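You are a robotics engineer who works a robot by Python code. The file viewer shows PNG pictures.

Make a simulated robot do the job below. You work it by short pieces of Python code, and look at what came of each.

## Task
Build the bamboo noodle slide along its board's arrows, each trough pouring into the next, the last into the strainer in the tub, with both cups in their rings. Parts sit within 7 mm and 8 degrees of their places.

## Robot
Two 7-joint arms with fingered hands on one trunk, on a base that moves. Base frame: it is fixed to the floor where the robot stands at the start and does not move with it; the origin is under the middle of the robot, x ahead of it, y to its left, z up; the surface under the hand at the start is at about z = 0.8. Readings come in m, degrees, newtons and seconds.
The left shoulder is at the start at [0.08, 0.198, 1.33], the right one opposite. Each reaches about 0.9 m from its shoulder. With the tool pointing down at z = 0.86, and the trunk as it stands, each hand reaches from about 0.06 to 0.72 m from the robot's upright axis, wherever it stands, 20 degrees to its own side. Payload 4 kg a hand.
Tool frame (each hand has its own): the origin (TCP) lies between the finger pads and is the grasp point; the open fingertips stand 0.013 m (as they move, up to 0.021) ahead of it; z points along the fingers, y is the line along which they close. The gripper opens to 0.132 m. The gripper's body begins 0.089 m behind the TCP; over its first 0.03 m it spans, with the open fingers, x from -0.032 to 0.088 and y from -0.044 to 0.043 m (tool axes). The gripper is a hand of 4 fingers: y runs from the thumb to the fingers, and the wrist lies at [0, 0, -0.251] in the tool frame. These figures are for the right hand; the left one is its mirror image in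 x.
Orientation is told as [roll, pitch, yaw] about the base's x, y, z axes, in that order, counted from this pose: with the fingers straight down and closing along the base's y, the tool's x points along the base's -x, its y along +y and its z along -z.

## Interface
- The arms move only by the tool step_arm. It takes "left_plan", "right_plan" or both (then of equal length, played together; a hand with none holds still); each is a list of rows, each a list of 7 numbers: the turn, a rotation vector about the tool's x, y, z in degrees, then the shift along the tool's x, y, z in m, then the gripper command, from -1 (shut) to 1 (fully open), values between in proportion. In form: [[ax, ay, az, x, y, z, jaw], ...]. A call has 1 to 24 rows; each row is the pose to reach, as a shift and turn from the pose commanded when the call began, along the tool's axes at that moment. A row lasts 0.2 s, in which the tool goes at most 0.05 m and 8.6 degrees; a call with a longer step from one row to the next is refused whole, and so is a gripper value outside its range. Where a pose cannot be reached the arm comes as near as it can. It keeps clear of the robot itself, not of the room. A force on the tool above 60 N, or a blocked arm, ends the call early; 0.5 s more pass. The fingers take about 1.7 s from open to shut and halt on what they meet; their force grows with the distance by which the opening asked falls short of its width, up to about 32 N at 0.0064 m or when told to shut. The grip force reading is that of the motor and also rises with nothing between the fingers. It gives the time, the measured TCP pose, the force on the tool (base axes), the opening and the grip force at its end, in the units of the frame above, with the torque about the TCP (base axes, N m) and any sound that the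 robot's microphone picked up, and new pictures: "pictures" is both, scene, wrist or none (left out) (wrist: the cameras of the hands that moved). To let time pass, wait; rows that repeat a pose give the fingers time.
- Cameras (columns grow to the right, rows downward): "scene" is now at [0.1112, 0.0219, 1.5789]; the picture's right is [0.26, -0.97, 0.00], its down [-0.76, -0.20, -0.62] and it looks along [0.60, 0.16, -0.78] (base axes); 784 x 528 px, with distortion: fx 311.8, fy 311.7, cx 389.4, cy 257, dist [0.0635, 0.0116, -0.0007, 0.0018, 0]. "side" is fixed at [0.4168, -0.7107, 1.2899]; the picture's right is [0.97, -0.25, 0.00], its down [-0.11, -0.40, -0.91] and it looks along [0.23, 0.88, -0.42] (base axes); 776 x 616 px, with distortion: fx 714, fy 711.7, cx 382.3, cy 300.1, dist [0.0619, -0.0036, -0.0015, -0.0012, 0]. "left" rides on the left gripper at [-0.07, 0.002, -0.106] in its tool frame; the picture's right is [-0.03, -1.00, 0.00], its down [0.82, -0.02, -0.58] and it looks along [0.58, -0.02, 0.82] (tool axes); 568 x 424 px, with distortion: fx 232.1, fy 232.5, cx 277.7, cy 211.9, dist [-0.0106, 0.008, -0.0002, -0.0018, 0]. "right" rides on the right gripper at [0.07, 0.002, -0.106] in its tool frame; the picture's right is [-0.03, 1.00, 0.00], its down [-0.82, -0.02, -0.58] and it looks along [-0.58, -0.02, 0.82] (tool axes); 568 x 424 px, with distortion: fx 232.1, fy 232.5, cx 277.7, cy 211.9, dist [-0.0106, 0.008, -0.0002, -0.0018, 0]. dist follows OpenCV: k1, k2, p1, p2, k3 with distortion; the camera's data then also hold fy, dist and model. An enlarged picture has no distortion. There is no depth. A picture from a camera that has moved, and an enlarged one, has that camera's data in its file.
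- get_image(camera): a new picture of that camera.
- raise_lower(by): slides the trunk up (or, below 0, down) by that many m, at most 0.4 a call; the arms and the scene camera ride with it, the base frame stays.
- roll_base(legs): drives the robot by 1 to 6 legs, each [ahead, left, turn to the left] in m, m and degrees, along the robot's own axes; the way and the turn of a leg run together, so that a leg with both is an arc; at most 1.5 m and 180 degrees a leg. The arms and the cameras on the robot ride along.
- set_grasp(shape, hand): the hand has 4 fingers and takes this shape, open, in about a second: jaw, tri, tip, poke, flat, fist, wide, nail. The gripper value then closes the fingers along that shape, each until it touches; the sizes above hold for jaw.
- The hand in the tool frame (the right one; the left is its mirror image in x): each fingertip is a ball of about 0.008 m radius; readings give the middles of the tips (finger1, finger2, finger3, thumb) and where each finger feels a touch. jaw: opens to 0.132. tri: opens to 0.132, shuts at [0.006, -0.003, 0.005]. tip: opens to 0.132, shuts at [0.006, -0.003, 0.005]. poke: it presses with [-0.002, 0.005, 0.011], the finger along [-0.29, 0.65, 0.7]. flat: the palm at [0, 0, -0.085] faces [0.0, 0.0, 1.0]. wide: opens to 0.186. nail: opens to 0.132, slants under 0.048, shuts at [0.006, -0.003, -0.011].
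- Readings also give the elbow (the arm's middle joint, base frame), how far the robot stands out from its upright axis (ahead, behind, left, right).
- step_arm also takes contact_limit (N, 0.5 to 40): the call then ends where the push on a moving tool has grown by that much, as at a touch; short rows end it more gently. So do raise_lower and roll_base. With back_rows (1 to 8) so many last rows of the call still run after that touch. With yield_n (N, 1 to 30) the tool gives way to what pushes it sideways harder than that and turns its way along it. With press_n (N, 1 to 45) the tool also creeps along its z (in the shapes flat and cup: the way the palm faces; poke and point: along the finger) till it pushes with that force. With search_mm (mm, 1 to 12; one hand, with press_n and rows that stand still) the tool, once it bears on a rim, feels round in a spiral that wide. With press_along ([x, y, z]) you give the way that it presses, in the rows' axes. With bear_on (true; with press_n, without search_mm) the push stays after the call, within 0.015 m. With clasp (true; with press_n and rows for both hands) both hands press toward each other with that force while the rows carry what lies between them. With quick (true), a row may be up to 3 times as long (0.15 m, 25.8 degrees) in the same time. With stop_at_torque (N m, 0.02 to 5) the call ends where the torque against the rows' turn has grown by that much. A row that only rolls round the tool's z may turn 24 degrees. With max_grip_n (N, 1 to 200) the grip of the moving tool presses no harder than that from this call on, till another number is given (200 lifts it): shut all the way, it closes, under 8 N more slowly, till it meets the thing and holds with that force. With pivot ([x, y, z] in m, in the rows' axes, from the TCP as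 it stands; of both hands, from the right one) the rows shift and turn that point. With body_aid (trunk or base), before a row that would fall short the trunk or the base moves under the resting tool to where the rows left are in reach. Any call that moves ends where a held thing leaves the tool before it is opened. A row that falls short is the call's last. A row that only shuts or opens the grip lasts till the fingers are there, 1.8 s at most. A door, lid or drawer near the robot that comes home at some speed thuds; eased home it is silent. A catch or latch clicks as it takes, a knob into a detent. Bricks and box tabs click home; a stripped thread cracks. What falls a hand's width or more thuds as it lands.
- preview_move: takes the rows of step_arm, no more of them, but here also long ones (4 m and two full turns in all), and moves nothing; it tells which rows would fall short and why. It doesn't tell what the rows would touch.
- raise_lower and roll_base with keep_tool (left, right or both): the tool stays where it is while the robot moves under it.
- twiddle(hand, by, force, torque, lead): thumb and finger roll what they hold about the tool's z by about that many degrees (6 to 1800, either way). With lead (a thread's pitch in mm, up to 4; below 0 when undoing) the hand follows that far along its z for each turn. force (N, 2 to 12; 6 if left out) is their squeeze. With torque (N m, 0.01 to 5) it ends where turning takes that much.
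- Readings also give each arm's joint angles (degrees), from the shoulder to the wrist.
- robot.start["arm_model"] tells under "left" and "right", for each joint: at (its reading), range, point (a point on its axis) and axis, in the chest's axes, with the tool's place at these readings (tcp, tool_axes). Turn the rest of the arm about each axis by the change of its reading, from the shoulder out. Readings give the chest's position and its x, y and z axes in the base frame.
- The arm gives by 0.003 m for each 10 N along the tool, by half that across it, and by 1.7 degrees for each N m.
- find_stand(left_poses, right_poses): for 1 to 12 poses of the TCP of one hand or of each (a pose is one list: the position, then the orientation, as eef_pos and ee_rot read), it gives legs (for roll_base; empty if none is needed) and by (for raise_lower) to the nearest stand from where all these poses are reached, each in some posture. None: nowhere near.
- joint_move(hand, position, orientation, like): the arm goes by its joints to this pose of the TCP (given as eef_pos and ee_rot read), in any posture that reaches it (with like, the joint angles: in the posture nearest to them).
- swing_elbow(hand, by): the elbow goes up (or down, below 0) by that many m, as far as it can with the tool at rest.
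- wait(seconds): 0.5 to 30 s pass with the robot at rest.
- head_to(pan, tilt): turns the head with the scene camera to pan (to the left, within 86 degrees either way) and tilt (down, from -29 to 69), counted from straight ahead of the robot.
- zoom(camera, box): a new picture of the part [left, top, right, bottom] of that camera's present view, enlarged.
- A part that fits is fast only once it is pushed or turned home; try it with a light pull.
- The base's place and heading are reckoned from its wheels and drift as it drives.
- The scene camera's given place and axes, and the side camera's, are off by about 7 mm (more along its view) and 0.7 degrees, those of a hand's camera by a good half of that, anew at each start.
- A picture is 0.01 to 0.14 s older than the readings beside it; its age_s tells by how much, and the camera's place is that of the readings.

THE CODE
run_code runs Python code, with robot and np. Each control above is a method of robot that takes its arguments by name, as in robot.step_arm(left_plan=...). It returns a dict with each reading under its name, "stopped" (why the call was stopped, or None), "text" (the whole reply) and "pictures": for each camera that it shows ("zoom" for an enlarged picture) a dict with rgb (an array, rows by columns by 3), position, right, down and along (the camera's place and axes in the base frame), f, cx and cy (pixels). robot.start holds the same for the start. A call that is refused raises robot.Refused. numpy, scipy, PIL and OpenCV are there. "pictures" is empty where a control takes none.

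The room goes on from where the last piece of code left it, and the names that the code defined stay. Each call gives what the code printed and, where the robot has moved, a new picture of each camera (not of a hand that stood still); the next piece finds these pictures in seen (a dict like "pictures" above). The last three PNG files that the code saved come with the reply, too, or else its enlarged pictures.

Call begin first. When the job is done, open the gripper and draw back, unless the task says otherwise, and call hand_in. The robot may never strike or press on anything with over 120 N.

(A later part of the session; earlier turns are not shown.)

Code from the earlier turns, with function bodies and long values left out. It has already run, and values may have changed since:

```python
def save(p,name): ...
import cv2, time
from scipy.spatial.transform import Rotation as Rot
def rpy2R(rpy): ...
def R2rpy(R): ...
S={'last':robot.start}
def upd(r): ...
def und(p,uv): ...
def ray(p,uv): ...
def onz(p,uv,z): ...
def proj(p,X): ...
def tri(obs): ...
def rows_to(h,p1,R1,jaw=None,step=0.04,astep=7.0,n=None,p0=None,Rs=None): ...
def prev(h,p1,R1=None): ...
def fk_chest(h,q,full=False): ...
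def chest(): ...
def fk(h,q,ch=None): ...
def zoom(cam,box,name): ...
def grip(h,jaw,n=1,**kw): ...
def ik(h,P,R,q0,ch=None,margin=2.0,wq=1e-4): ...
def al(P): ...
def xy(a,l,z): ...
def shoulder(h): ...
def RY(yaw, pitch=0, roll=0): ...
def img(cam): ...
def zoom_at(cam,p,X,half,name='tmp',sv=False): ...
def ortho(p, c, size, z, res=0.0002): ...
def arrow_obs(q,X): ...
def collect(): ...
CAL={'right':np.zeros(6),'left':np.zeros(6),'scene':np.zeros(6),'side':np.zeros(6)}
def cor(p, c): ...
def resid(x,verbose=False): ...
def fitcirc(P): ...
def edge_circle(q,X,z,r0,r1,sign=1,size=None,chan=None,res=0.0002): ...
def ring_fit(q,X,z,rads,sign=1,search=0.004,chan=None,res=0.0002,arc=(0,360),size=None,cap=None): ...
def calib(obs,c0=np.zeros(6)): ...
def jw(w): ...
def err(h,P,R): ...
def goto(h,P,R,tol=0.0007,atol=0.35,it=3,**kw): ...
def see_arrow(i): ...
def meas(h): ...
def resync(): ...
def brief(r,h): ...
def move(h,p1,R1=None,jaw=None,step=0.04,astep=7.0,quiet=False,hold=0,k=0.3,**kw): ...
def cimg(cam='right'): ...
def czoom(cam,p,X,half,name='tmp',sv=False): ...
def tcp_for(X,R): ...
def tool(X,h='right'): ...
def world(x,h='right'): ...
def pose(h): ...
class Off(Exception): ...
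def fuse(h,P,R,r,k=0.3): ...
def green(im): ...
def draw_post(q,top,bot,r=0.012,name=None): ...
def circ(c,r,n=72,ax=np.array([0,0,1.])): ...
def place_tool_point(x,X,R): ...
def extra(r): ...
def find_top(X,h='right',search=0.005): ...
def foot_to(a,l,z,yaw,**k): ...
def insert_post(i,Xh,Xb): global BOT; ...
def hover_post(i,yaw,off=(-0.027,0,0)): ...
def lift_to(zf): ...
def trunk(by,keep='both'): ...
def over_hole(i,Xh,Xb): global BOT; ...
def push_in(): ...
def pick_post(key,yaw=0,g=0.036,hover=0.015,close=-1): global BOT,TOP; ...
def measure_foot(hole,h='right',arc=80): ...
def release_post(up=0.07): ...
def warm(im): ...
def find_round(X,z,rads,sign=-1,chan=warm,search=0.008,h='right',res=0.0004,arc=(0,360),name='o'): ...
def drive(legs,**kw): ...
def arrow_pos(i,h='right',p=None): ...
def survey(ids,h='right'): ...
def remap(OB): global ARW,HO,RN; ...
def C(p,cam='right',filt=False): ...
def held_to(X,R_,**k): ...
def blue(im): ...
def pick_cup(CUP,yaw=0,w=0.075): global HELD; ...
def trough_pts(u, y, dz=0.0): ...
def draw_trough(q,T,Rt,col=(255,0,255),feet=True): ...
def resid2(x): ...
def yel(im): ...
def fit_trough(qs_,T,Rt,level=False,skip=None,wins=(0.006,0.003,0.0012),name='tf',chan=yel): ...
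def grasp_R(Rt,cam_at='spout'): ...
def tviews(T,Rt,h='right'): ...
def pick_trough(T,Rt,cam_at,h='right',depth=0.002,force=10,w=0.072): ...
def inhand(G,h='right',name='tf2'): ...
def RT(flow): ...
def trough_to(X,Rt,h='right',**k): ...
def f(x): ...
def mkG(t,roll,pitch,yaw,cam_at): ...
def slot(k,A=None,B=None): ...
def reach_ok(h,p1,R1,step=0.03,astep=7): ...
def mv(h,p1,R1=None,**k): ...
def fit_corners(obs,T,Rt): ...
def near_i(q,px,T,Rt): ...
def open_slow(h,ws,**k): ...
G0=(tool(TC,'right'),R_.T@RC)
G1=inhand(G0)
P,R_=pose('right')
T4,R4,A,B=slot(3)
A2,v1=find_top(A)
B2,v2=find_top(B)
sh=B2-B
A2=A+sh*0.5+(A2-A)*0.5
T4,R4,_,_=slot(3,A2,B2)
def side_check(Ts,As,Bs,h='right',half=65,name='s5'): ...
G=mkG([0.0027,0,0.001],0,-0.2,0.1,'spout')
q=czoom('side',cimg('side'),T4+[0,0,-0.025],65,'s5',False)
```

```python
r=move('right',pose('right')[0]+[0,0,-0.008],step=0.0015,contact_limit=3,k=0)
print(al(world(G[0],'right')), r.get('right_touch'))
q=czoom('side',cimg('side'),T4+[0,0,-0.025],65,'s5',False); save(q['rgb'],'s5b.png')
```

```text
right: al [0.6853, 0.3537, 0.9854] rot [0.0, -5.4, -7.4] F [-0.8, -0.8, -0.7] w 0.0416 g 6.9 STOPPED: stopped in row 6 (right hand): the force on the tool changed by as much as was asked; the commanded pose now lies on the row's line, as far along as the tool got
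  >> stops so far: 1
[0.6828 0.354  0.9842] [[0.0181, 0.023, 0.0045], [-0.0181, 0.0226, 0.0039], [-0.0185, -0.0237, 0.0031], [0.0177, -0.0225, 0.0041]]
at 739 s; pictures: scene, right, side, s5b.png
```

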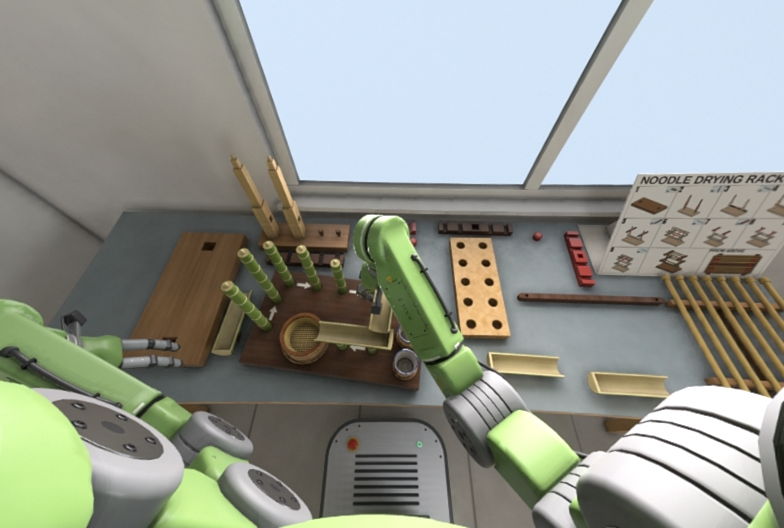

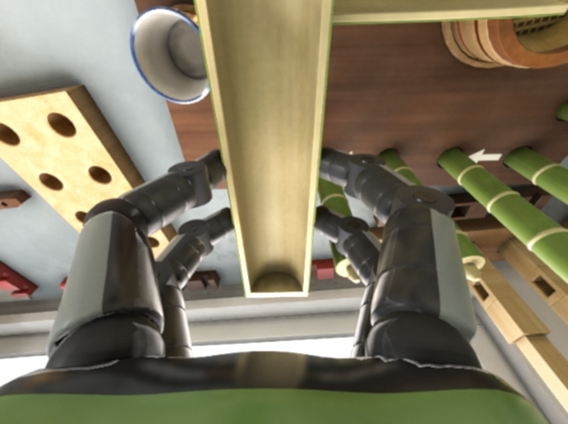

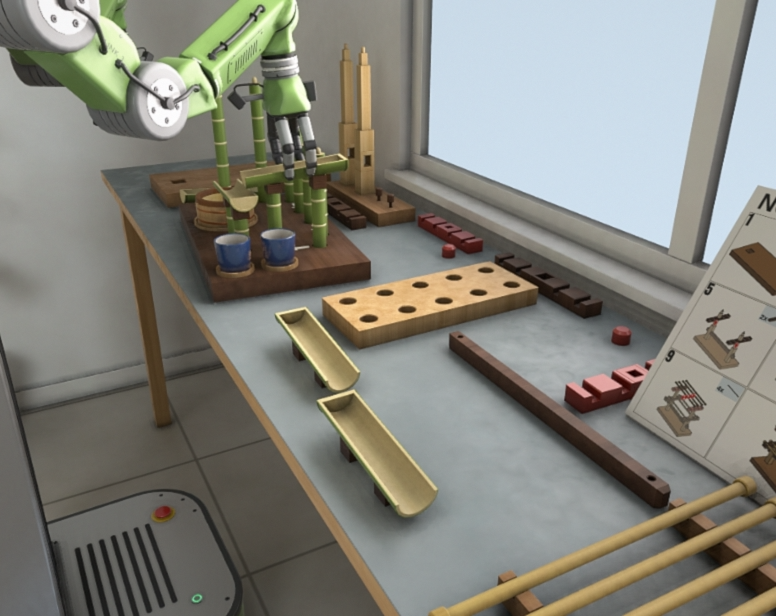

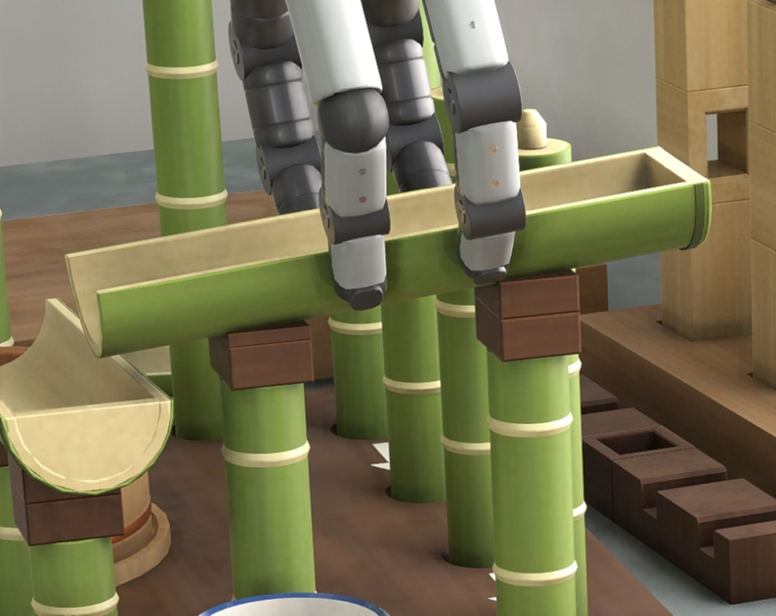

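```python
grip('right',jw(0.068),n=5)
P,R_=pose('right')
mv('right',P+[0,0,0.035],R_,step=0.008,contact_limit=3)
mv('right',P+[0,0,0.06],R_,step=0.02)
q=czoom('side',cimg('side'),T4+[0,0,-0.025],65,'s5',False); save(q['rgb'],'s5b.png')
mv('right',xy(0.72,0.20,1.03),RY(25),step=0.04)
mv('right',xy(0.70,0.03,0.96),RY(70),step=0.04)
TA=xy(0.5605,-0.001,0.8395); RA=RT(-90.8)
for X in (TA+RA@[0.045,0,0.07],TA+[0,0,0.03],TA):
    print(reach_ok('right',X,grasp_R(RA,'spout')))
print(S['last']['trunk travel left (down, up)'])
```

```text
right: al [0.6853, 0.3538, 0.9852] rot [0.0, -5.4, -7.4] F [-0.5, -0.2, -0.5] w 0.0672 g 0.0 Fm [-0.03, 0.11, 0.04]
  tips [[0.0185, 0.0422, 0.0054], [-0.0178, 0.042, 0.0042], [-0.018, -0.0428, 0.0038], [0.018, -0.0421, 0.0053]]
  >> stops so far: 1
right: al [0.6849, 0.3549, 1.0196] rot [0.0, -5.5, -7.4] F [0.4, -0.1, 0.1] w 0.0672 g 0.1
  >> stops so far: 1
right: al [0.6849, 0.354, 1.0458] rot [0.0, -5.4, -7.3] F [0.2, -1.0, 0.8] w 0.0672 g 0.0
  >> stops so far: 1
right: al [0.7197, 0.2005, 1.0305] rot [0.1, 0.0, 24.7] F [-0.3, 0.7, -0.6] w 0.0675 g 0.1
  >> stops so far: 1
right: al [0.7006, 0.0282, 0.9591] rot [0.3, 0.2, 70.0] F [0.4, -0.5, 0.0] w 0.0675 g 0.0
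  >> stops so far: 1
(True, 'every row is in reach')
(True, 'every row is in reach')
(True, 'every row is in reach')
[-0.829, 0.011]
at 747 s; pictures: scene, right, side, s5b.png
```

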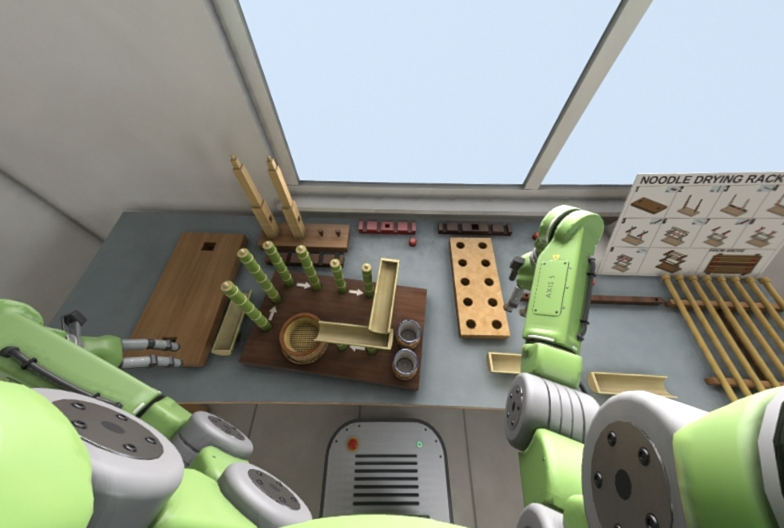

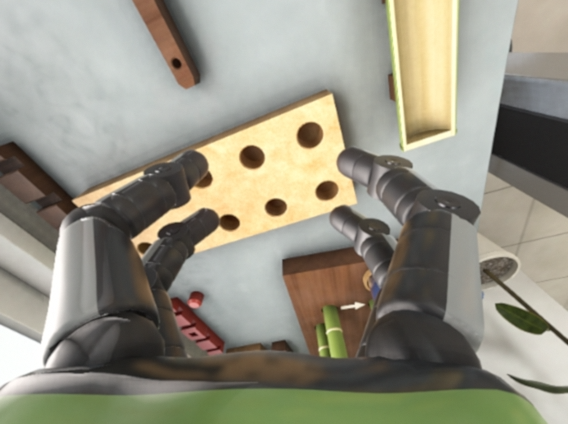

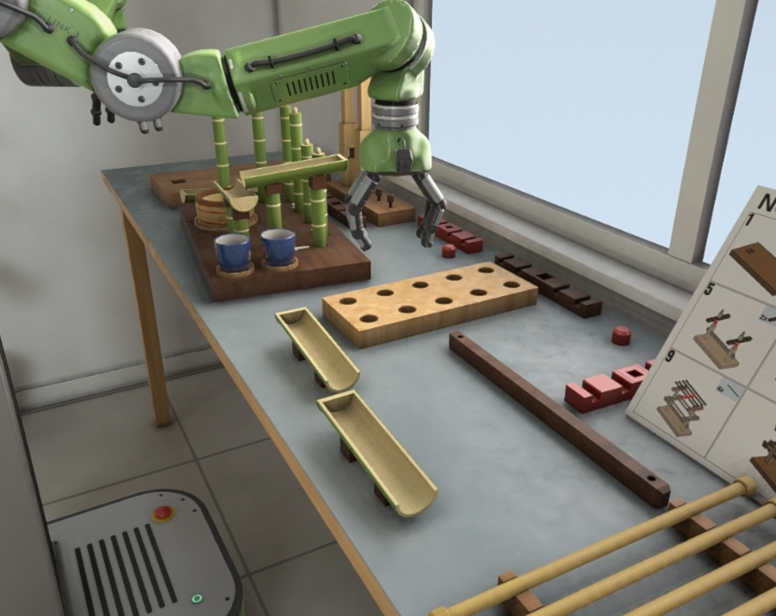

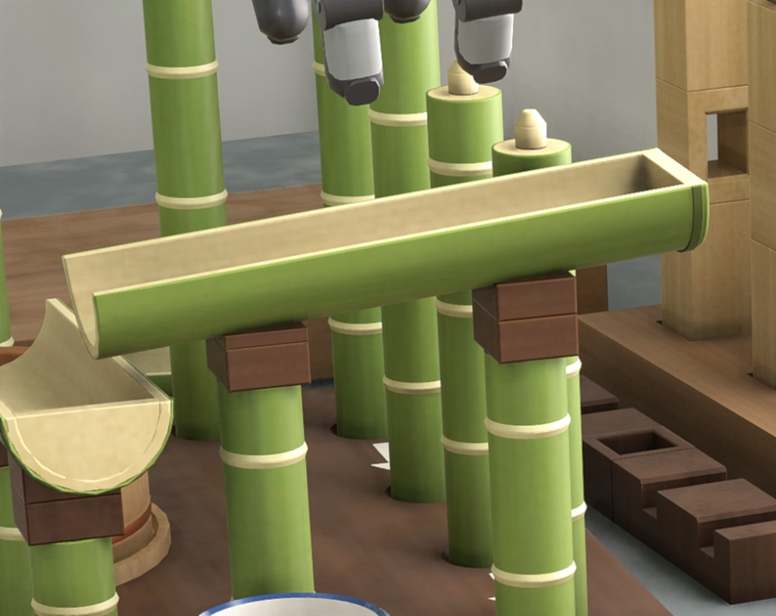

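```python
mv('right',xy(0.64,-0.03,0.915),RY(85),step=0.03)
mv('right',TA+RA@[0.045,0,0.07],grasp_R(RA,'spout'),step=0.02,hold=2,k=0.5)
TA,RA=fit_trough(tviews(TA,RA,'right'),TA,RA,level=True,wins=(0.012,0.006,0.003,0.0012))
```

```text
right: al [0.6396, -0.0297, 0.9147] rot [0.2, -0.3, 85.2] F [0.3, 0.2, -0.8] w 0.0675 g 0.1
  >> stops so far: 1
right: al [0.5593, -0.0462, 0.909] rot [-0.3, -4.9, 89.1] F [0.1, 0.7, -0.9] w 0.0675 g 0.1 Fm [-0.31, -0.02, 0.06]
  >> stops so far: 1
trough [ 0.5622 -0.0002  0.8405] rpy [ -0.    -0.   -90.57] n 150 med px 0.21 shift mm [1.4 1.2 1. ]
at 751 s; pictures: scene, right, side, tf.png
```

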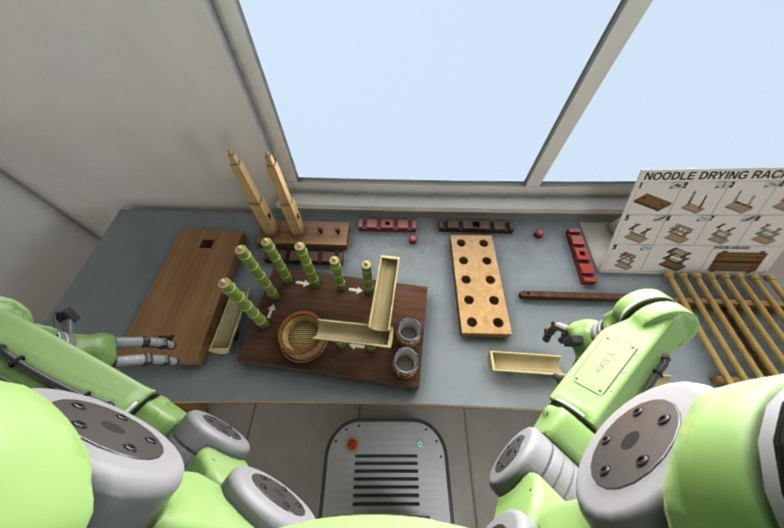

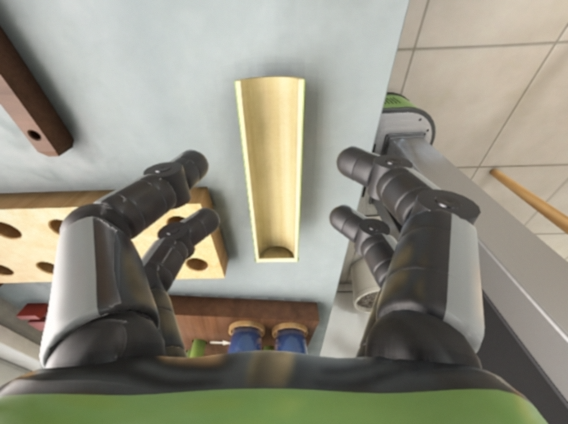

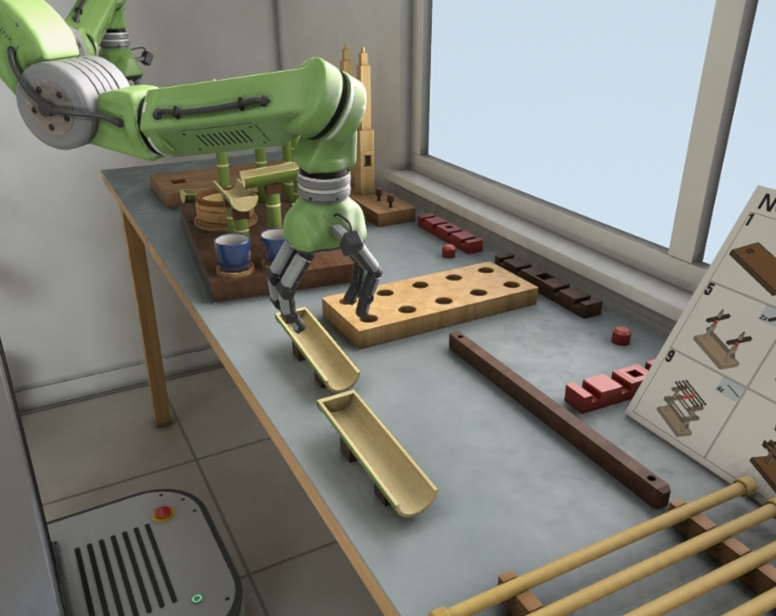

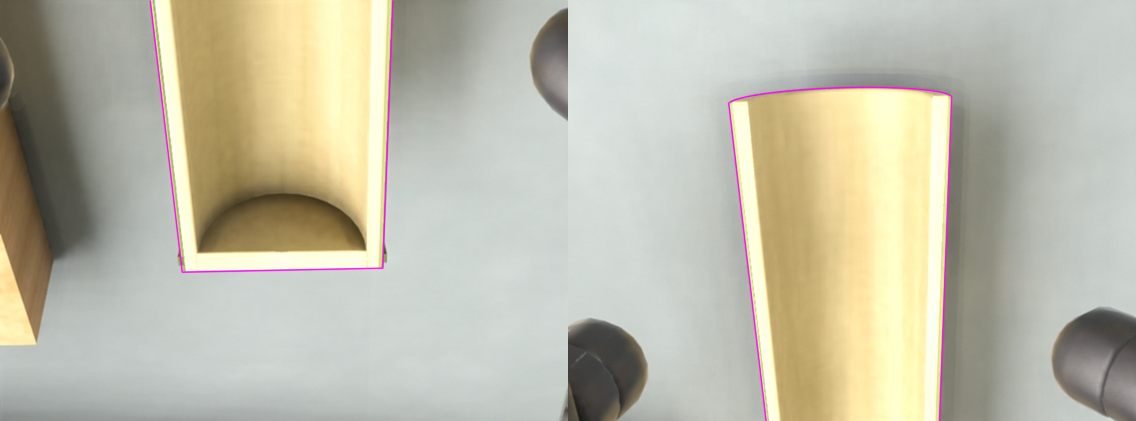

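```python
def pick2(T,Rt,Rg,h='right',dz=0.003):
    mv(h,T+[0,0,0.03],Rg,step=0.02,k=0,hold=2)
    mv(h,T+[0,0,dz],Rg,step=0.006,contact_limit=3,k=0)
    r=grip(h,jw(0.056),n=2)
    r=grip(h,-1,n=4,max_grip_n=5); t=r.get(h+'_touch'); print(t)
    w=r[h+'_opening'] if h+'_opening' in r else None
    tips=np.array(r[h+'_fingertips']); gap=(tips[:2,1].mean()-tips[2:,1].mean())
    if not 0.055<gap<0.061 or t is None or any(x is None for x in t): raise Off('grasp looks odd, gap %.4f'%gap)
    r=grip(h,-1,n=2,max_grip_n=7)
    P,R_=pose(h); G=(tool(T,h),R_.T@Rt); print(G[0])
    r=mv(h,P+[0,0,0.035],R_,step=0.007,hold=3,k=0); print(r.get(h+'_touch'))
    return G
G0=pick2(TA,RA,grasp_R(RA,'spout'))
G1=inhand(G0)
print(Rot.from_matrix(grasp_R(np.eye(3),'spout')@G1[1]).as_euler('xyz',degrees=True))
```

```text
right: al [0.5592, -0.046, 0.9088] rot [-0.3, -4.9, 89.0] F [0.3, 0.0, 0.6] w 0.0675 g 0.0 STOPPED: stopped in row 2 (right hand): the arm was blocked (arm near the robot's body); the commanded pose is now the measured one
  >> stops so far: 2
Traceback (most recent call last):
  File "code121", line 13, in <module>
    G0=pick2(TA,RA,grasp_R(RA,'spout'))
  File "code121", line 2, in pick2
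    mv(h,T+[0,0,0.03],Rg,step=0.02,k=0,hold=2)
    ~~^^^^^^^^^^^^^^^^^^^^^^^^^^^^^^^^^^^^^^^^
  File "code94", line 14, in mv
    if r.get('stopped'): raise Off('stopped')
                         ^^^^^^^^^^^^^^^^^^^^
Off: stopped
at 752 s; pictures: scene, side
```

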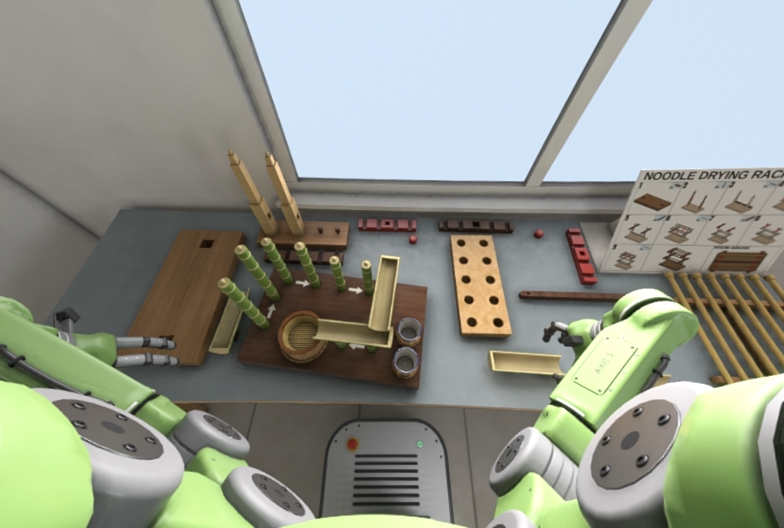

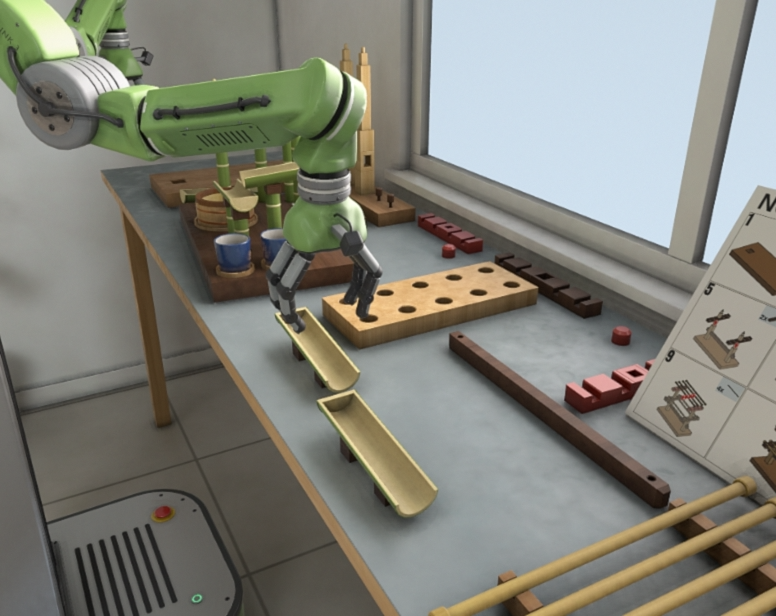

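```python
print(al(np.array(S['last']['right_elbow'])), S['last']['right_joints'] if 'right_joints' in S['last'] else list(S['last'].keys()))
r=upd(robot.swing_elbow(hand='right',by=0.06)); brief(r,'right'); extra(r); print(al(np.array(r['right_elbow'])), r['trunk travel left (down, up)'])
```

```text
[0.342  0.1487 1.1477] ['stopped', 'text', 't', 'left_eef_pos', 'left_ee_rot', 'left_ft_force', 'left_ft_torque', 'left_width', 'left_grip_force', 'left_shape', 'left_fingertips', 'left_joint angles', 'left_elbow', 'right_eef_pos', 'right_ee_rot', 'right_ft_force', 'right_ft_torque', 'right_width', 'right_grip_force', 'right_shape', 'right_fingertips', 'right_joint angles', 'right_elbow', "right joints allow a turn about the tool's z of", 'trunk travel left (down, up)', 'robot x, y, heading', 'stands out', 'chest position', 'chest axes', 'head pan, tilt', 'stops so far', 'stopped in row 2 (right hand)', 'pictures']
right: al [0.5593, -0.0461, 0.9087] rot [-0.3, -4.9, 89.0] F [-0.8, 1.4, 0.1] w 0.0675 g 0.1
  >> right hand out of reach, approached as far as the arm can: row 1 | stops so far: 2
[0.342  0.1487 1.1477] [-0.816, 0.024]
at 752 s; pictures: scene, side
```

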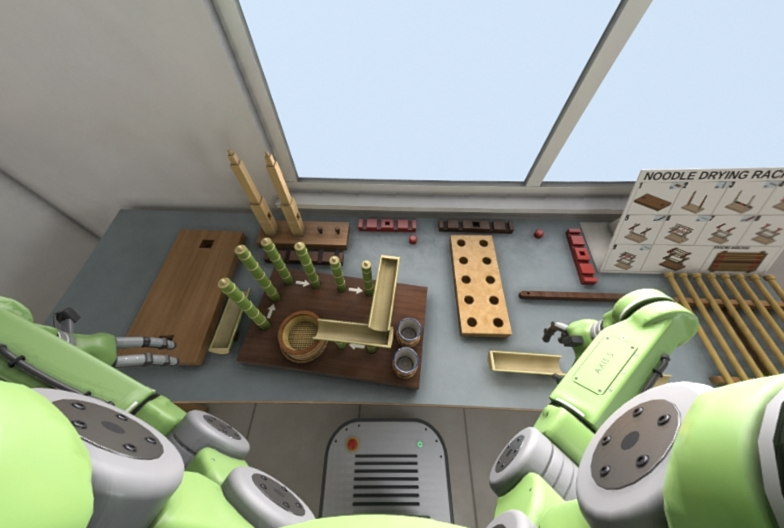

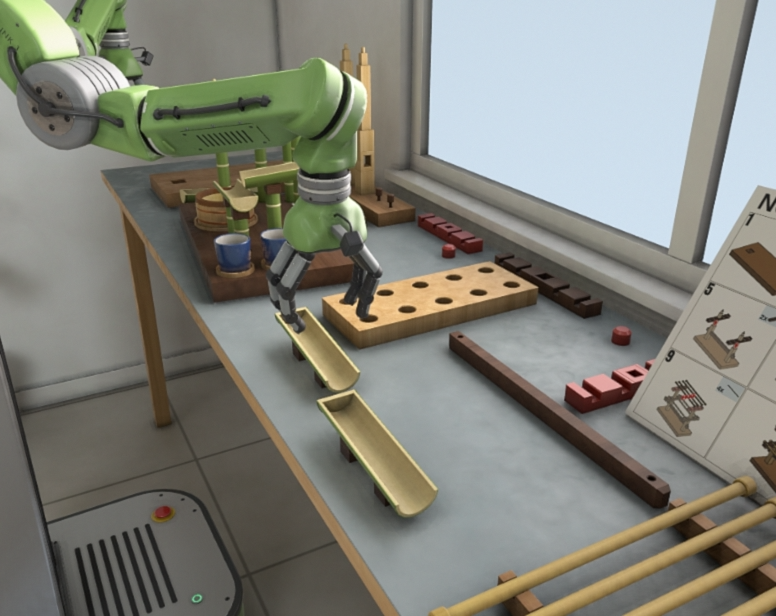

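```python
print(S['last']['stands out'], al(np.array(S['last']['left_elbow'])))
print({k:np.round(v,4) for k,v in CAL.items()})
```

```text
[0.369, 0.275, 0.579, 0.501] [0.3588 0.5825 1.1529]
{'right': array([-0.0058,  0.0105, -0.0022, -0.0004,  0.0005, -0.0001]), 'left': array([0., 0., 0., 0., 0., 0.]), 'scene': array([0., 0., 0., 0., 0., 0.]), 'side': array([ 0.0039, -0.0093,  0.0039,  0.008 ,  0.0022,  0.0152])}
at 752 s; pictures: none, as the robot has not moved
```

```python
resync()
mv('right',xy(0.62,-0.10,0.915),grasp_R(RA,'spout'),step=0.02)
mv('right',xy(0.635,-0.14,0.925),grasp_R(RA,'spout'),step=0.02)
drive([[-0.06,0.105,0]])
print(al(pose('right')[0]),al(pose('left')[0]))
mv('right',TA+RA@[0.045,0,0.07],grasp_R(RA,'spout'),step=0.02,hold=2,k=0.5)
TA0=TA.copy()
TA,RA=fit_trough(tviews(TA,RA,'right'),TA,RA,level=True,wins=(0.012,0.006,0.003,0.0012))
```

```text
right: al [0.6205, -0.1009, 0.9159] rot [0.1, -5.3, 89.4] F [0.1, 0.4, 0.4] w 0.0675 g 0.1
  >> stops so far: 2
right: al [0.6353, -0.1404, 0.9249] rot [0.0, -5.2, 89.4] F [-0.2, 0.0, -0.1] w 0.0675 g 0.0
  >> stops so far: 2
base [0.0784, 0.4843, 14.9] None
  >> stops so far: 2
shoulders [0.2736 0.2563 1.4074] [0.2682 0.6512 1.4067]
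[ 0.5724 -0.033   0.9275] [0.4379 0.949  0.9921]
right: al [0.5621, -0.047, 0.9079] rot [0.0, -5.2, 89.4] F [-0.6, -0.8, 0.8] w 0.0675 g 0.1 Fm [-0.04, -0.13, 0.06]
  >> stops so far: 2
trough [0.5616 0.002  0.8412] rpy [ -0.    -0.   -90.51] n 150 med px 0.28 shift mm [-1.   2.   0.7]
at 758 s; pictures: scene, left, side, tf.png
```

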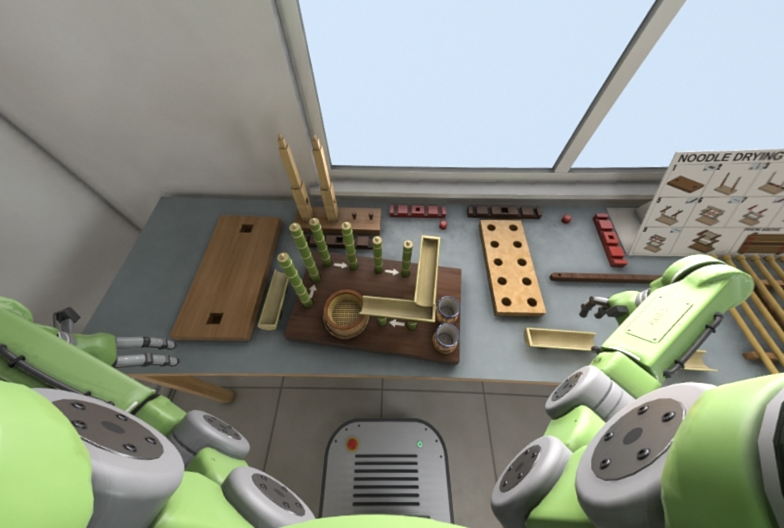

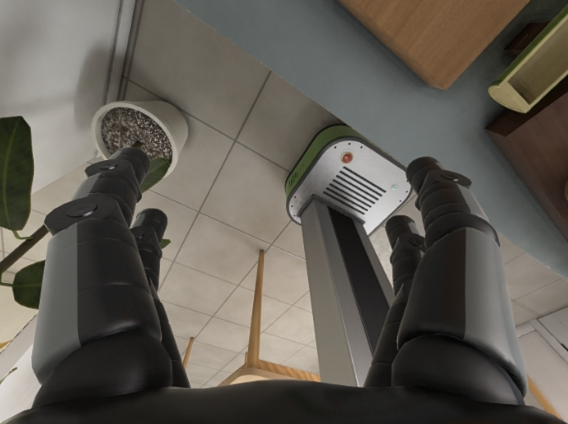

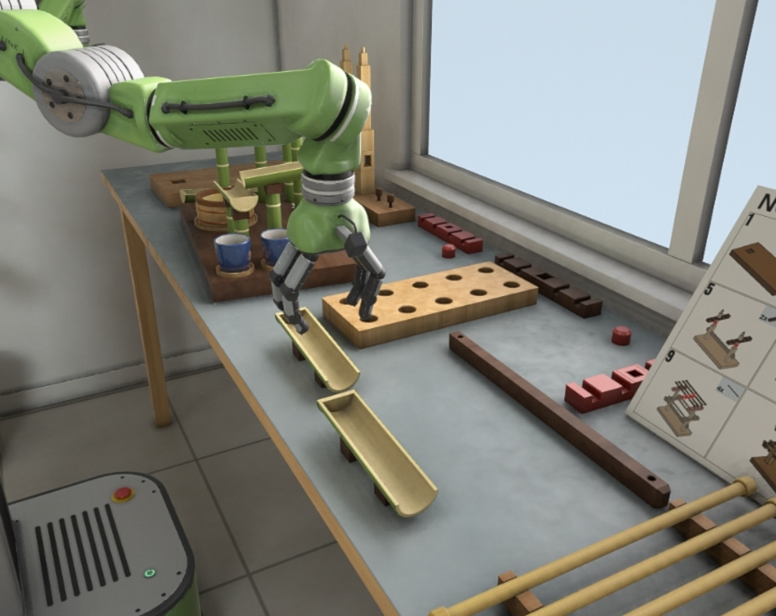

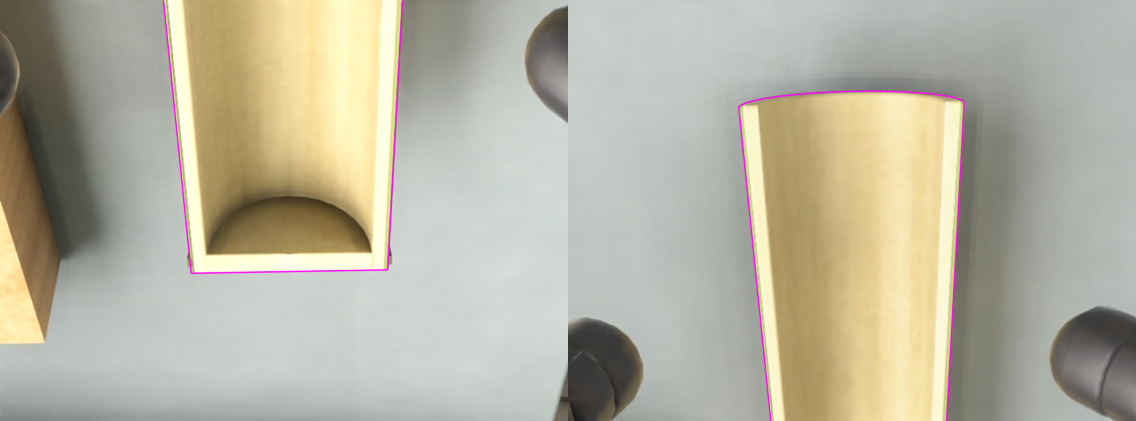

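```python
G0=pick2(TA,RA,grasp_R(RA,'spout'),dz=0.0028)
G1=inhand(G0)
print(Rot.from_matrix(grasp_R(np.eye(3),'spout')@G1[1]).as_euler('xyz',degrees=True))
```

```text
right: al [0.5613, 0.0017, 0.8709] rot [0.0, -5.1, 89.4] F [0.5, 0.3, -0.4] w 0.0675 g 0.1 Fm [0.14, -0.11, -0.06]
  >> stops so far: 2
right: al [0.5605, 0.0005, 0.8431] rot [0.0, -5.2, 89.4] F [-1.0, -0.2, 0.7] w 0.0675 g 0.0
  >> stops so far: 2
right: al [0.5605, 0.0006, 0.8434] rot [0.0, -5.1, 89.5] F [0.3, -0.2, 0.1] w 0.0559 g 0.1 Fm [-0.08, -0.09, -0.04]
  tips [[0.0181, 0.036, 0.0046], [-0.0176, 0.0354, 0.0049], [-0.0184, -0.0357, 0.0052], [0.0179, -0.0362, 0.0052]]
  >> stops so far: 2
right: al [0.5605, 0.0007, 0.8432] rot [0.0, -5.2, 89.4] F [0.8, 0.0, -0.8] w 0.0431 g 5.2 Fm [-0.09, 0.01, -0.03]
  tips [[0.0187, 0.0283, 0.0051], [-0.0178, 0.0292, 0.0041], [-0.0176, -0.0301, 0.0053], [0.0183, -0.029, 0.0045]]
  >> stops so far: 2
[[0.0175, 0.0243, 0.0041], [-0.0177, 0.023, 0.0037], [-0.0189, -0.0235, 0.0038], [0.018, -0.0233, 0.0038]]
right: al [0.5606, 0.0006, 0.8432] rot [0.0, -5.0, 89.4] F [1.1, -0.2, 0.3] w 0.0431 g 7.1 Fm [0.11, 0.14, -0.05]
  tips [[0.0187, 0.0283, 0.0051], [-0.0178, 0.0292, 0.0041], [-0.0175, -0.0283, 0.0047], [0.0183, -0.029, 0.0045]]
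  >> stops so far: 2
[ 0.0002 -0.      0.0028]
right: al [0.5613, 0.0006, 0.8789] rot [0.0, -5.0, 89.4] F [0.8, 0.1, -0.5] w 0.0431 g 7.2 Fm [-0.09, -0.01, -0.26]
  >> stops so far: 2
[[0.0176, 0.0236, 0.0041], [-0.0174, 0.0233, 0.0037], [-0.0178, -0.0246, 0.0043], [0.0182, -0.023, 0.0035]]
trough [ 0.5618 -0.0015  0.8751] rpy [  7.21  -0.19 -91.71] n 91 med px 0.23 shift mm [ 1.  -3.3 -1. ]
in hand [ 0.0038 -0.0002  0.0035] turn vs before [ 7.2  -0.27 -1.18]
[ 7.2069 -0.1917 -1.1934]
at 766 s; pictures: scene, right, side, tf2.png
```

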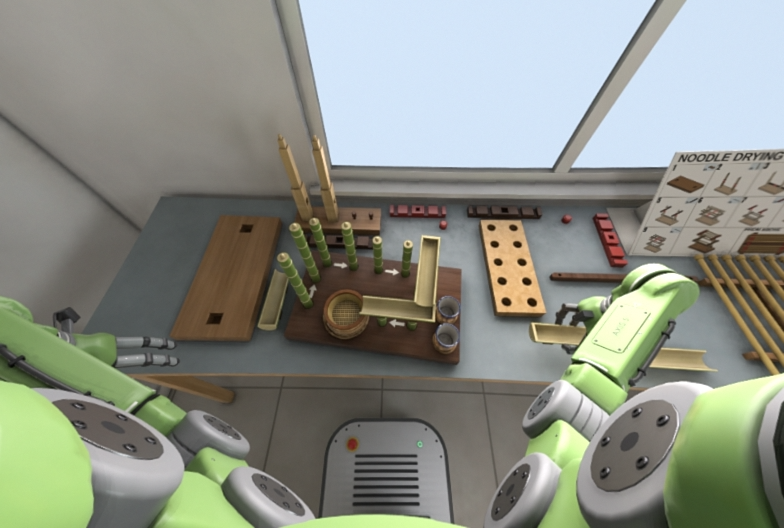

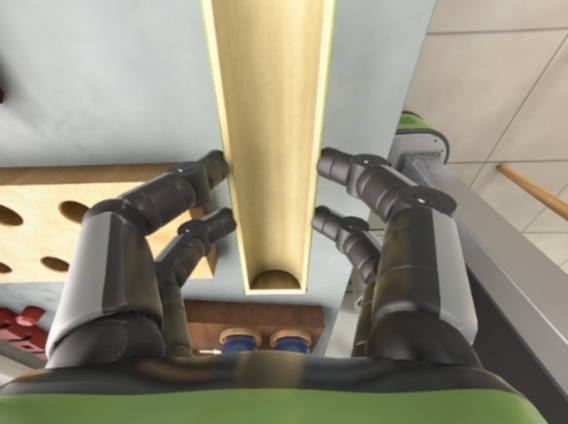

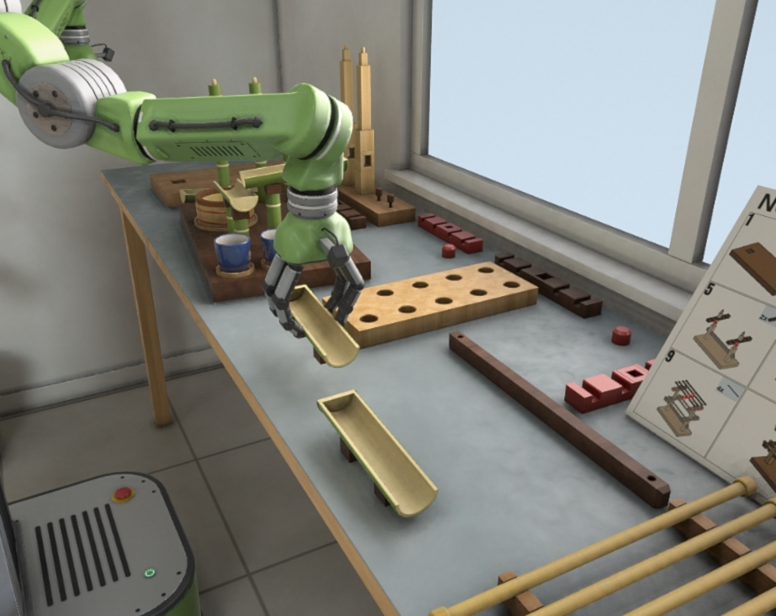

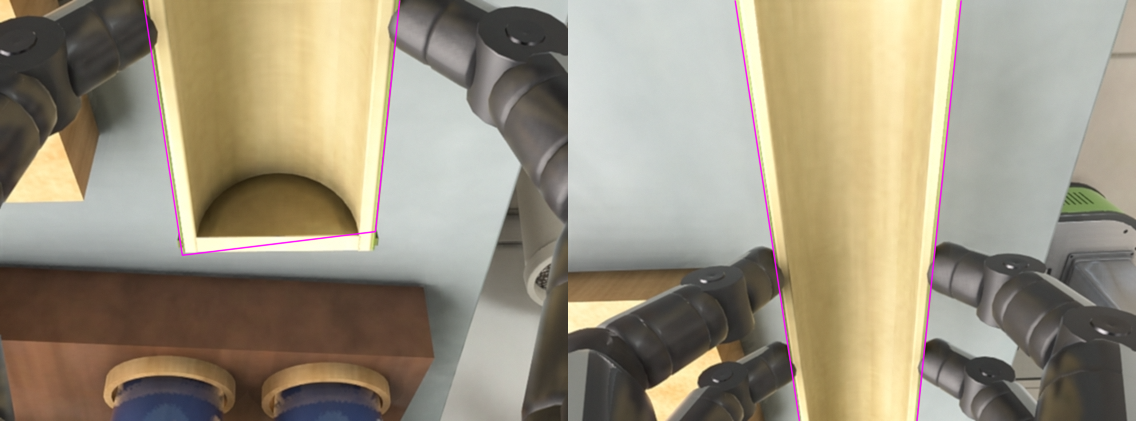

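```python
G=mkG([0.0005,0,0.004],0,0,0,'spout')
def show_G(h='right',half=75):
    Tn=world(G[0],h); Rn=pose(h)[1]@G[1]
    vs=tviews(Tn,Rn,h); save(np.hstack([draw_trough(v,Tn,Rn,feet=False) for v in vs]),'w5.png')
    qs=czoom('side',cimg('side'),Tn,half,'sC',False); save(draw_trough(qs,Tn,Rn),'sC.png')
show_G()
```

```text
at 766 s; pictures: w5.png, sC.png
```

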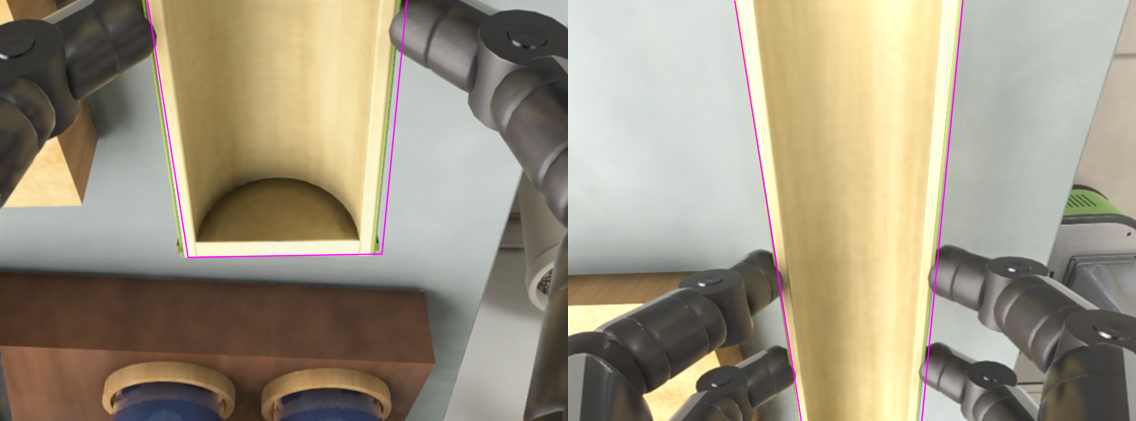

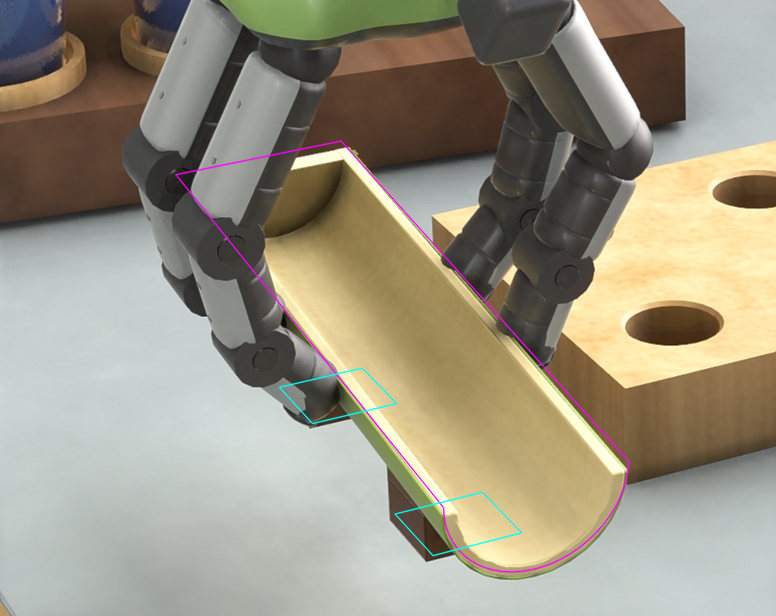

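```python
G=mkG([0.0005,-0.0004,0.004],0,0,-0.4,'spout')
T3,R3,A,B=slot(2); print(al(T3))
trough_to(xy(0.58,-0.01,0.91),RA,step=0.015)
trough_to(xy(0.68,0.02,0.97),R3,step=0.025)
trough_to(xy(0.72,0.14,1.065),R3,step=0.025)
trough_to(T3+R3@[0,-0.07,0.035],R3,step=0.025,hold=2,k=0.5)
B2,v2=find_top(B)
trough_to(T3+R3@[-0.055,-0.07,0.035],R3,step=0.02,hold=2,k=0)
A2,v1=find_top(A)
save(np.hstack([v1,v2]),'pegs.png'); print(np.linalg.norm(A2-B2), S['last']['trunk travel left (down, up)'])
```

```text
[0.7532 0.438  1.0302]
right: al [0.5804, -0.0107, 0.9147] rot [-0.1, -5.0, 90.0] F [-0.7, 0.5, -0.7] w 0.0428 g 7.0
  >> stops so far: 2
right: al [0.6786, 0.0209, 0.9745] rot [-0.2, -5.1, 83.3] F [-0.3, -0.8, -0.9] w 0.0428 g 6.8
  >> stops so far: 2
right: al [0.7195, 0.1389, 1.0661] rot [-0.3, -5.0, 83.4] F [-0.8, -0.2, -0.5] w 0.0428 g 6.8
  >> stops so far: 2
right: al [0.6842, 0.4456, 1.0693] rot [0.1, -4.8, 83.2] F [-0.3, -0.1, -0.8] w 0.0427 g 7.0 Fm [-0.15, -0.01, -0.23]
  >> stops so far: 2
top [0.7487 0.4023 0.9875] shift mm [0.5 4.2 0. ] r 0.0112 score 0.86
right: al [0.6908, 0.5011, 1.0706] rot [0.1, -4.8, 83.2] F [-0.3, -0.8, -0.6] w 0.0427 g 6.9 Fm [0.39, 0.28, -0.81]
  >> stops so far: 2
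top [0.7597 0.4799 0.9875] shift mm [ 1.5  2.1 -0. ] r 0.0111 score 0.8
0.07842398914563814 [-0.83, 0.01]
at 776 s; pictures: scene, right, side, pegs.png
```

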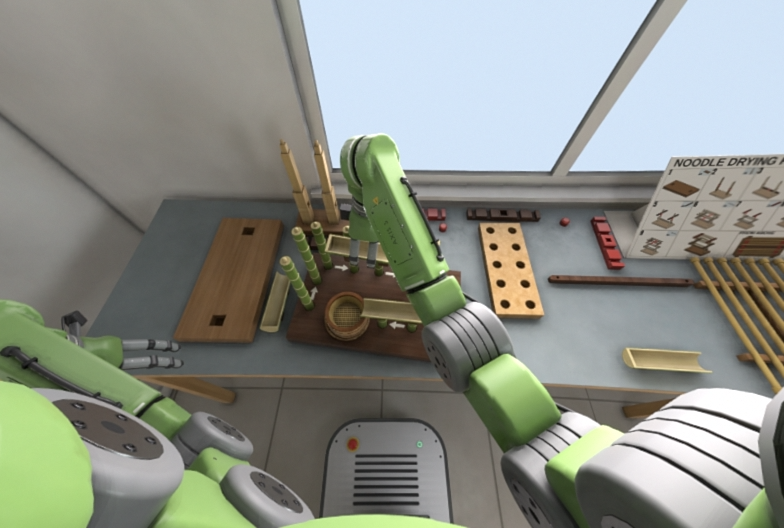

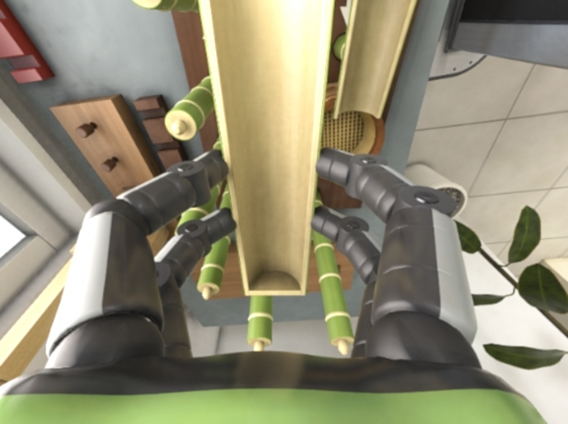

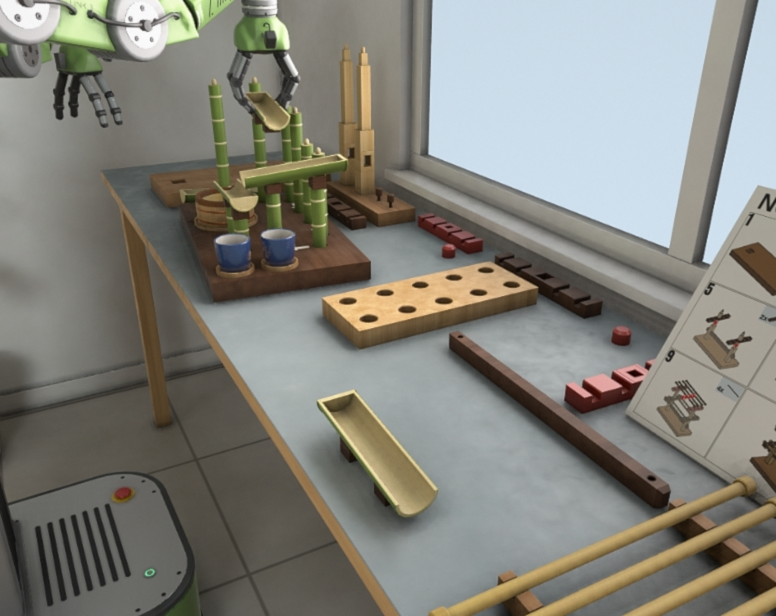

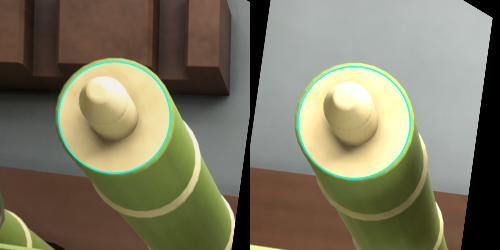

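```python
T3,R3,_,_=slot(2,A2,B2); print(al(T3), np.degrees(np.arctan2(R3[1,0],R3[0,0]))-14)
R3=RT(-97.5)
trough_to(T3+R3@[0,-0.07,0.033],R3,step=0.02,k=0)
trough_to(T3+[0,0,0.03],R3,k=0,step=0.02)
trough_to(T3+[0,0,0.018],R3,k=0,step=0.006,contact_limit=3)
q=side_check(T3,A2,B2,half=50)
```

```text
[0.7542 0.4411 1.0302] -98.06893827450625
right: al [0.6845, 0.4499, 1.0685] rot [0.2, -5.2, 82.7] F [0.6, -0.9, 0.4] w 0.0427 g 7.2
  >> stops so far: 2
right: al [0.7541, 0.44, 1.0646] rot [0.3, -5.0, 82.7] F [-0.2, 0.5, -1.0] w 0.0427 g 6.6
  >> stops so far: 2
right: al [0.7547, 0.4405, 1.0523] rot [0.0, -4.9, 82.8] F [0.7, -0.2, 0.2] w 0.0427 g 7.1
  >> stops so far: 2
at 779 s; pictures: scene, right, side, s5.png, s5raw.png
```

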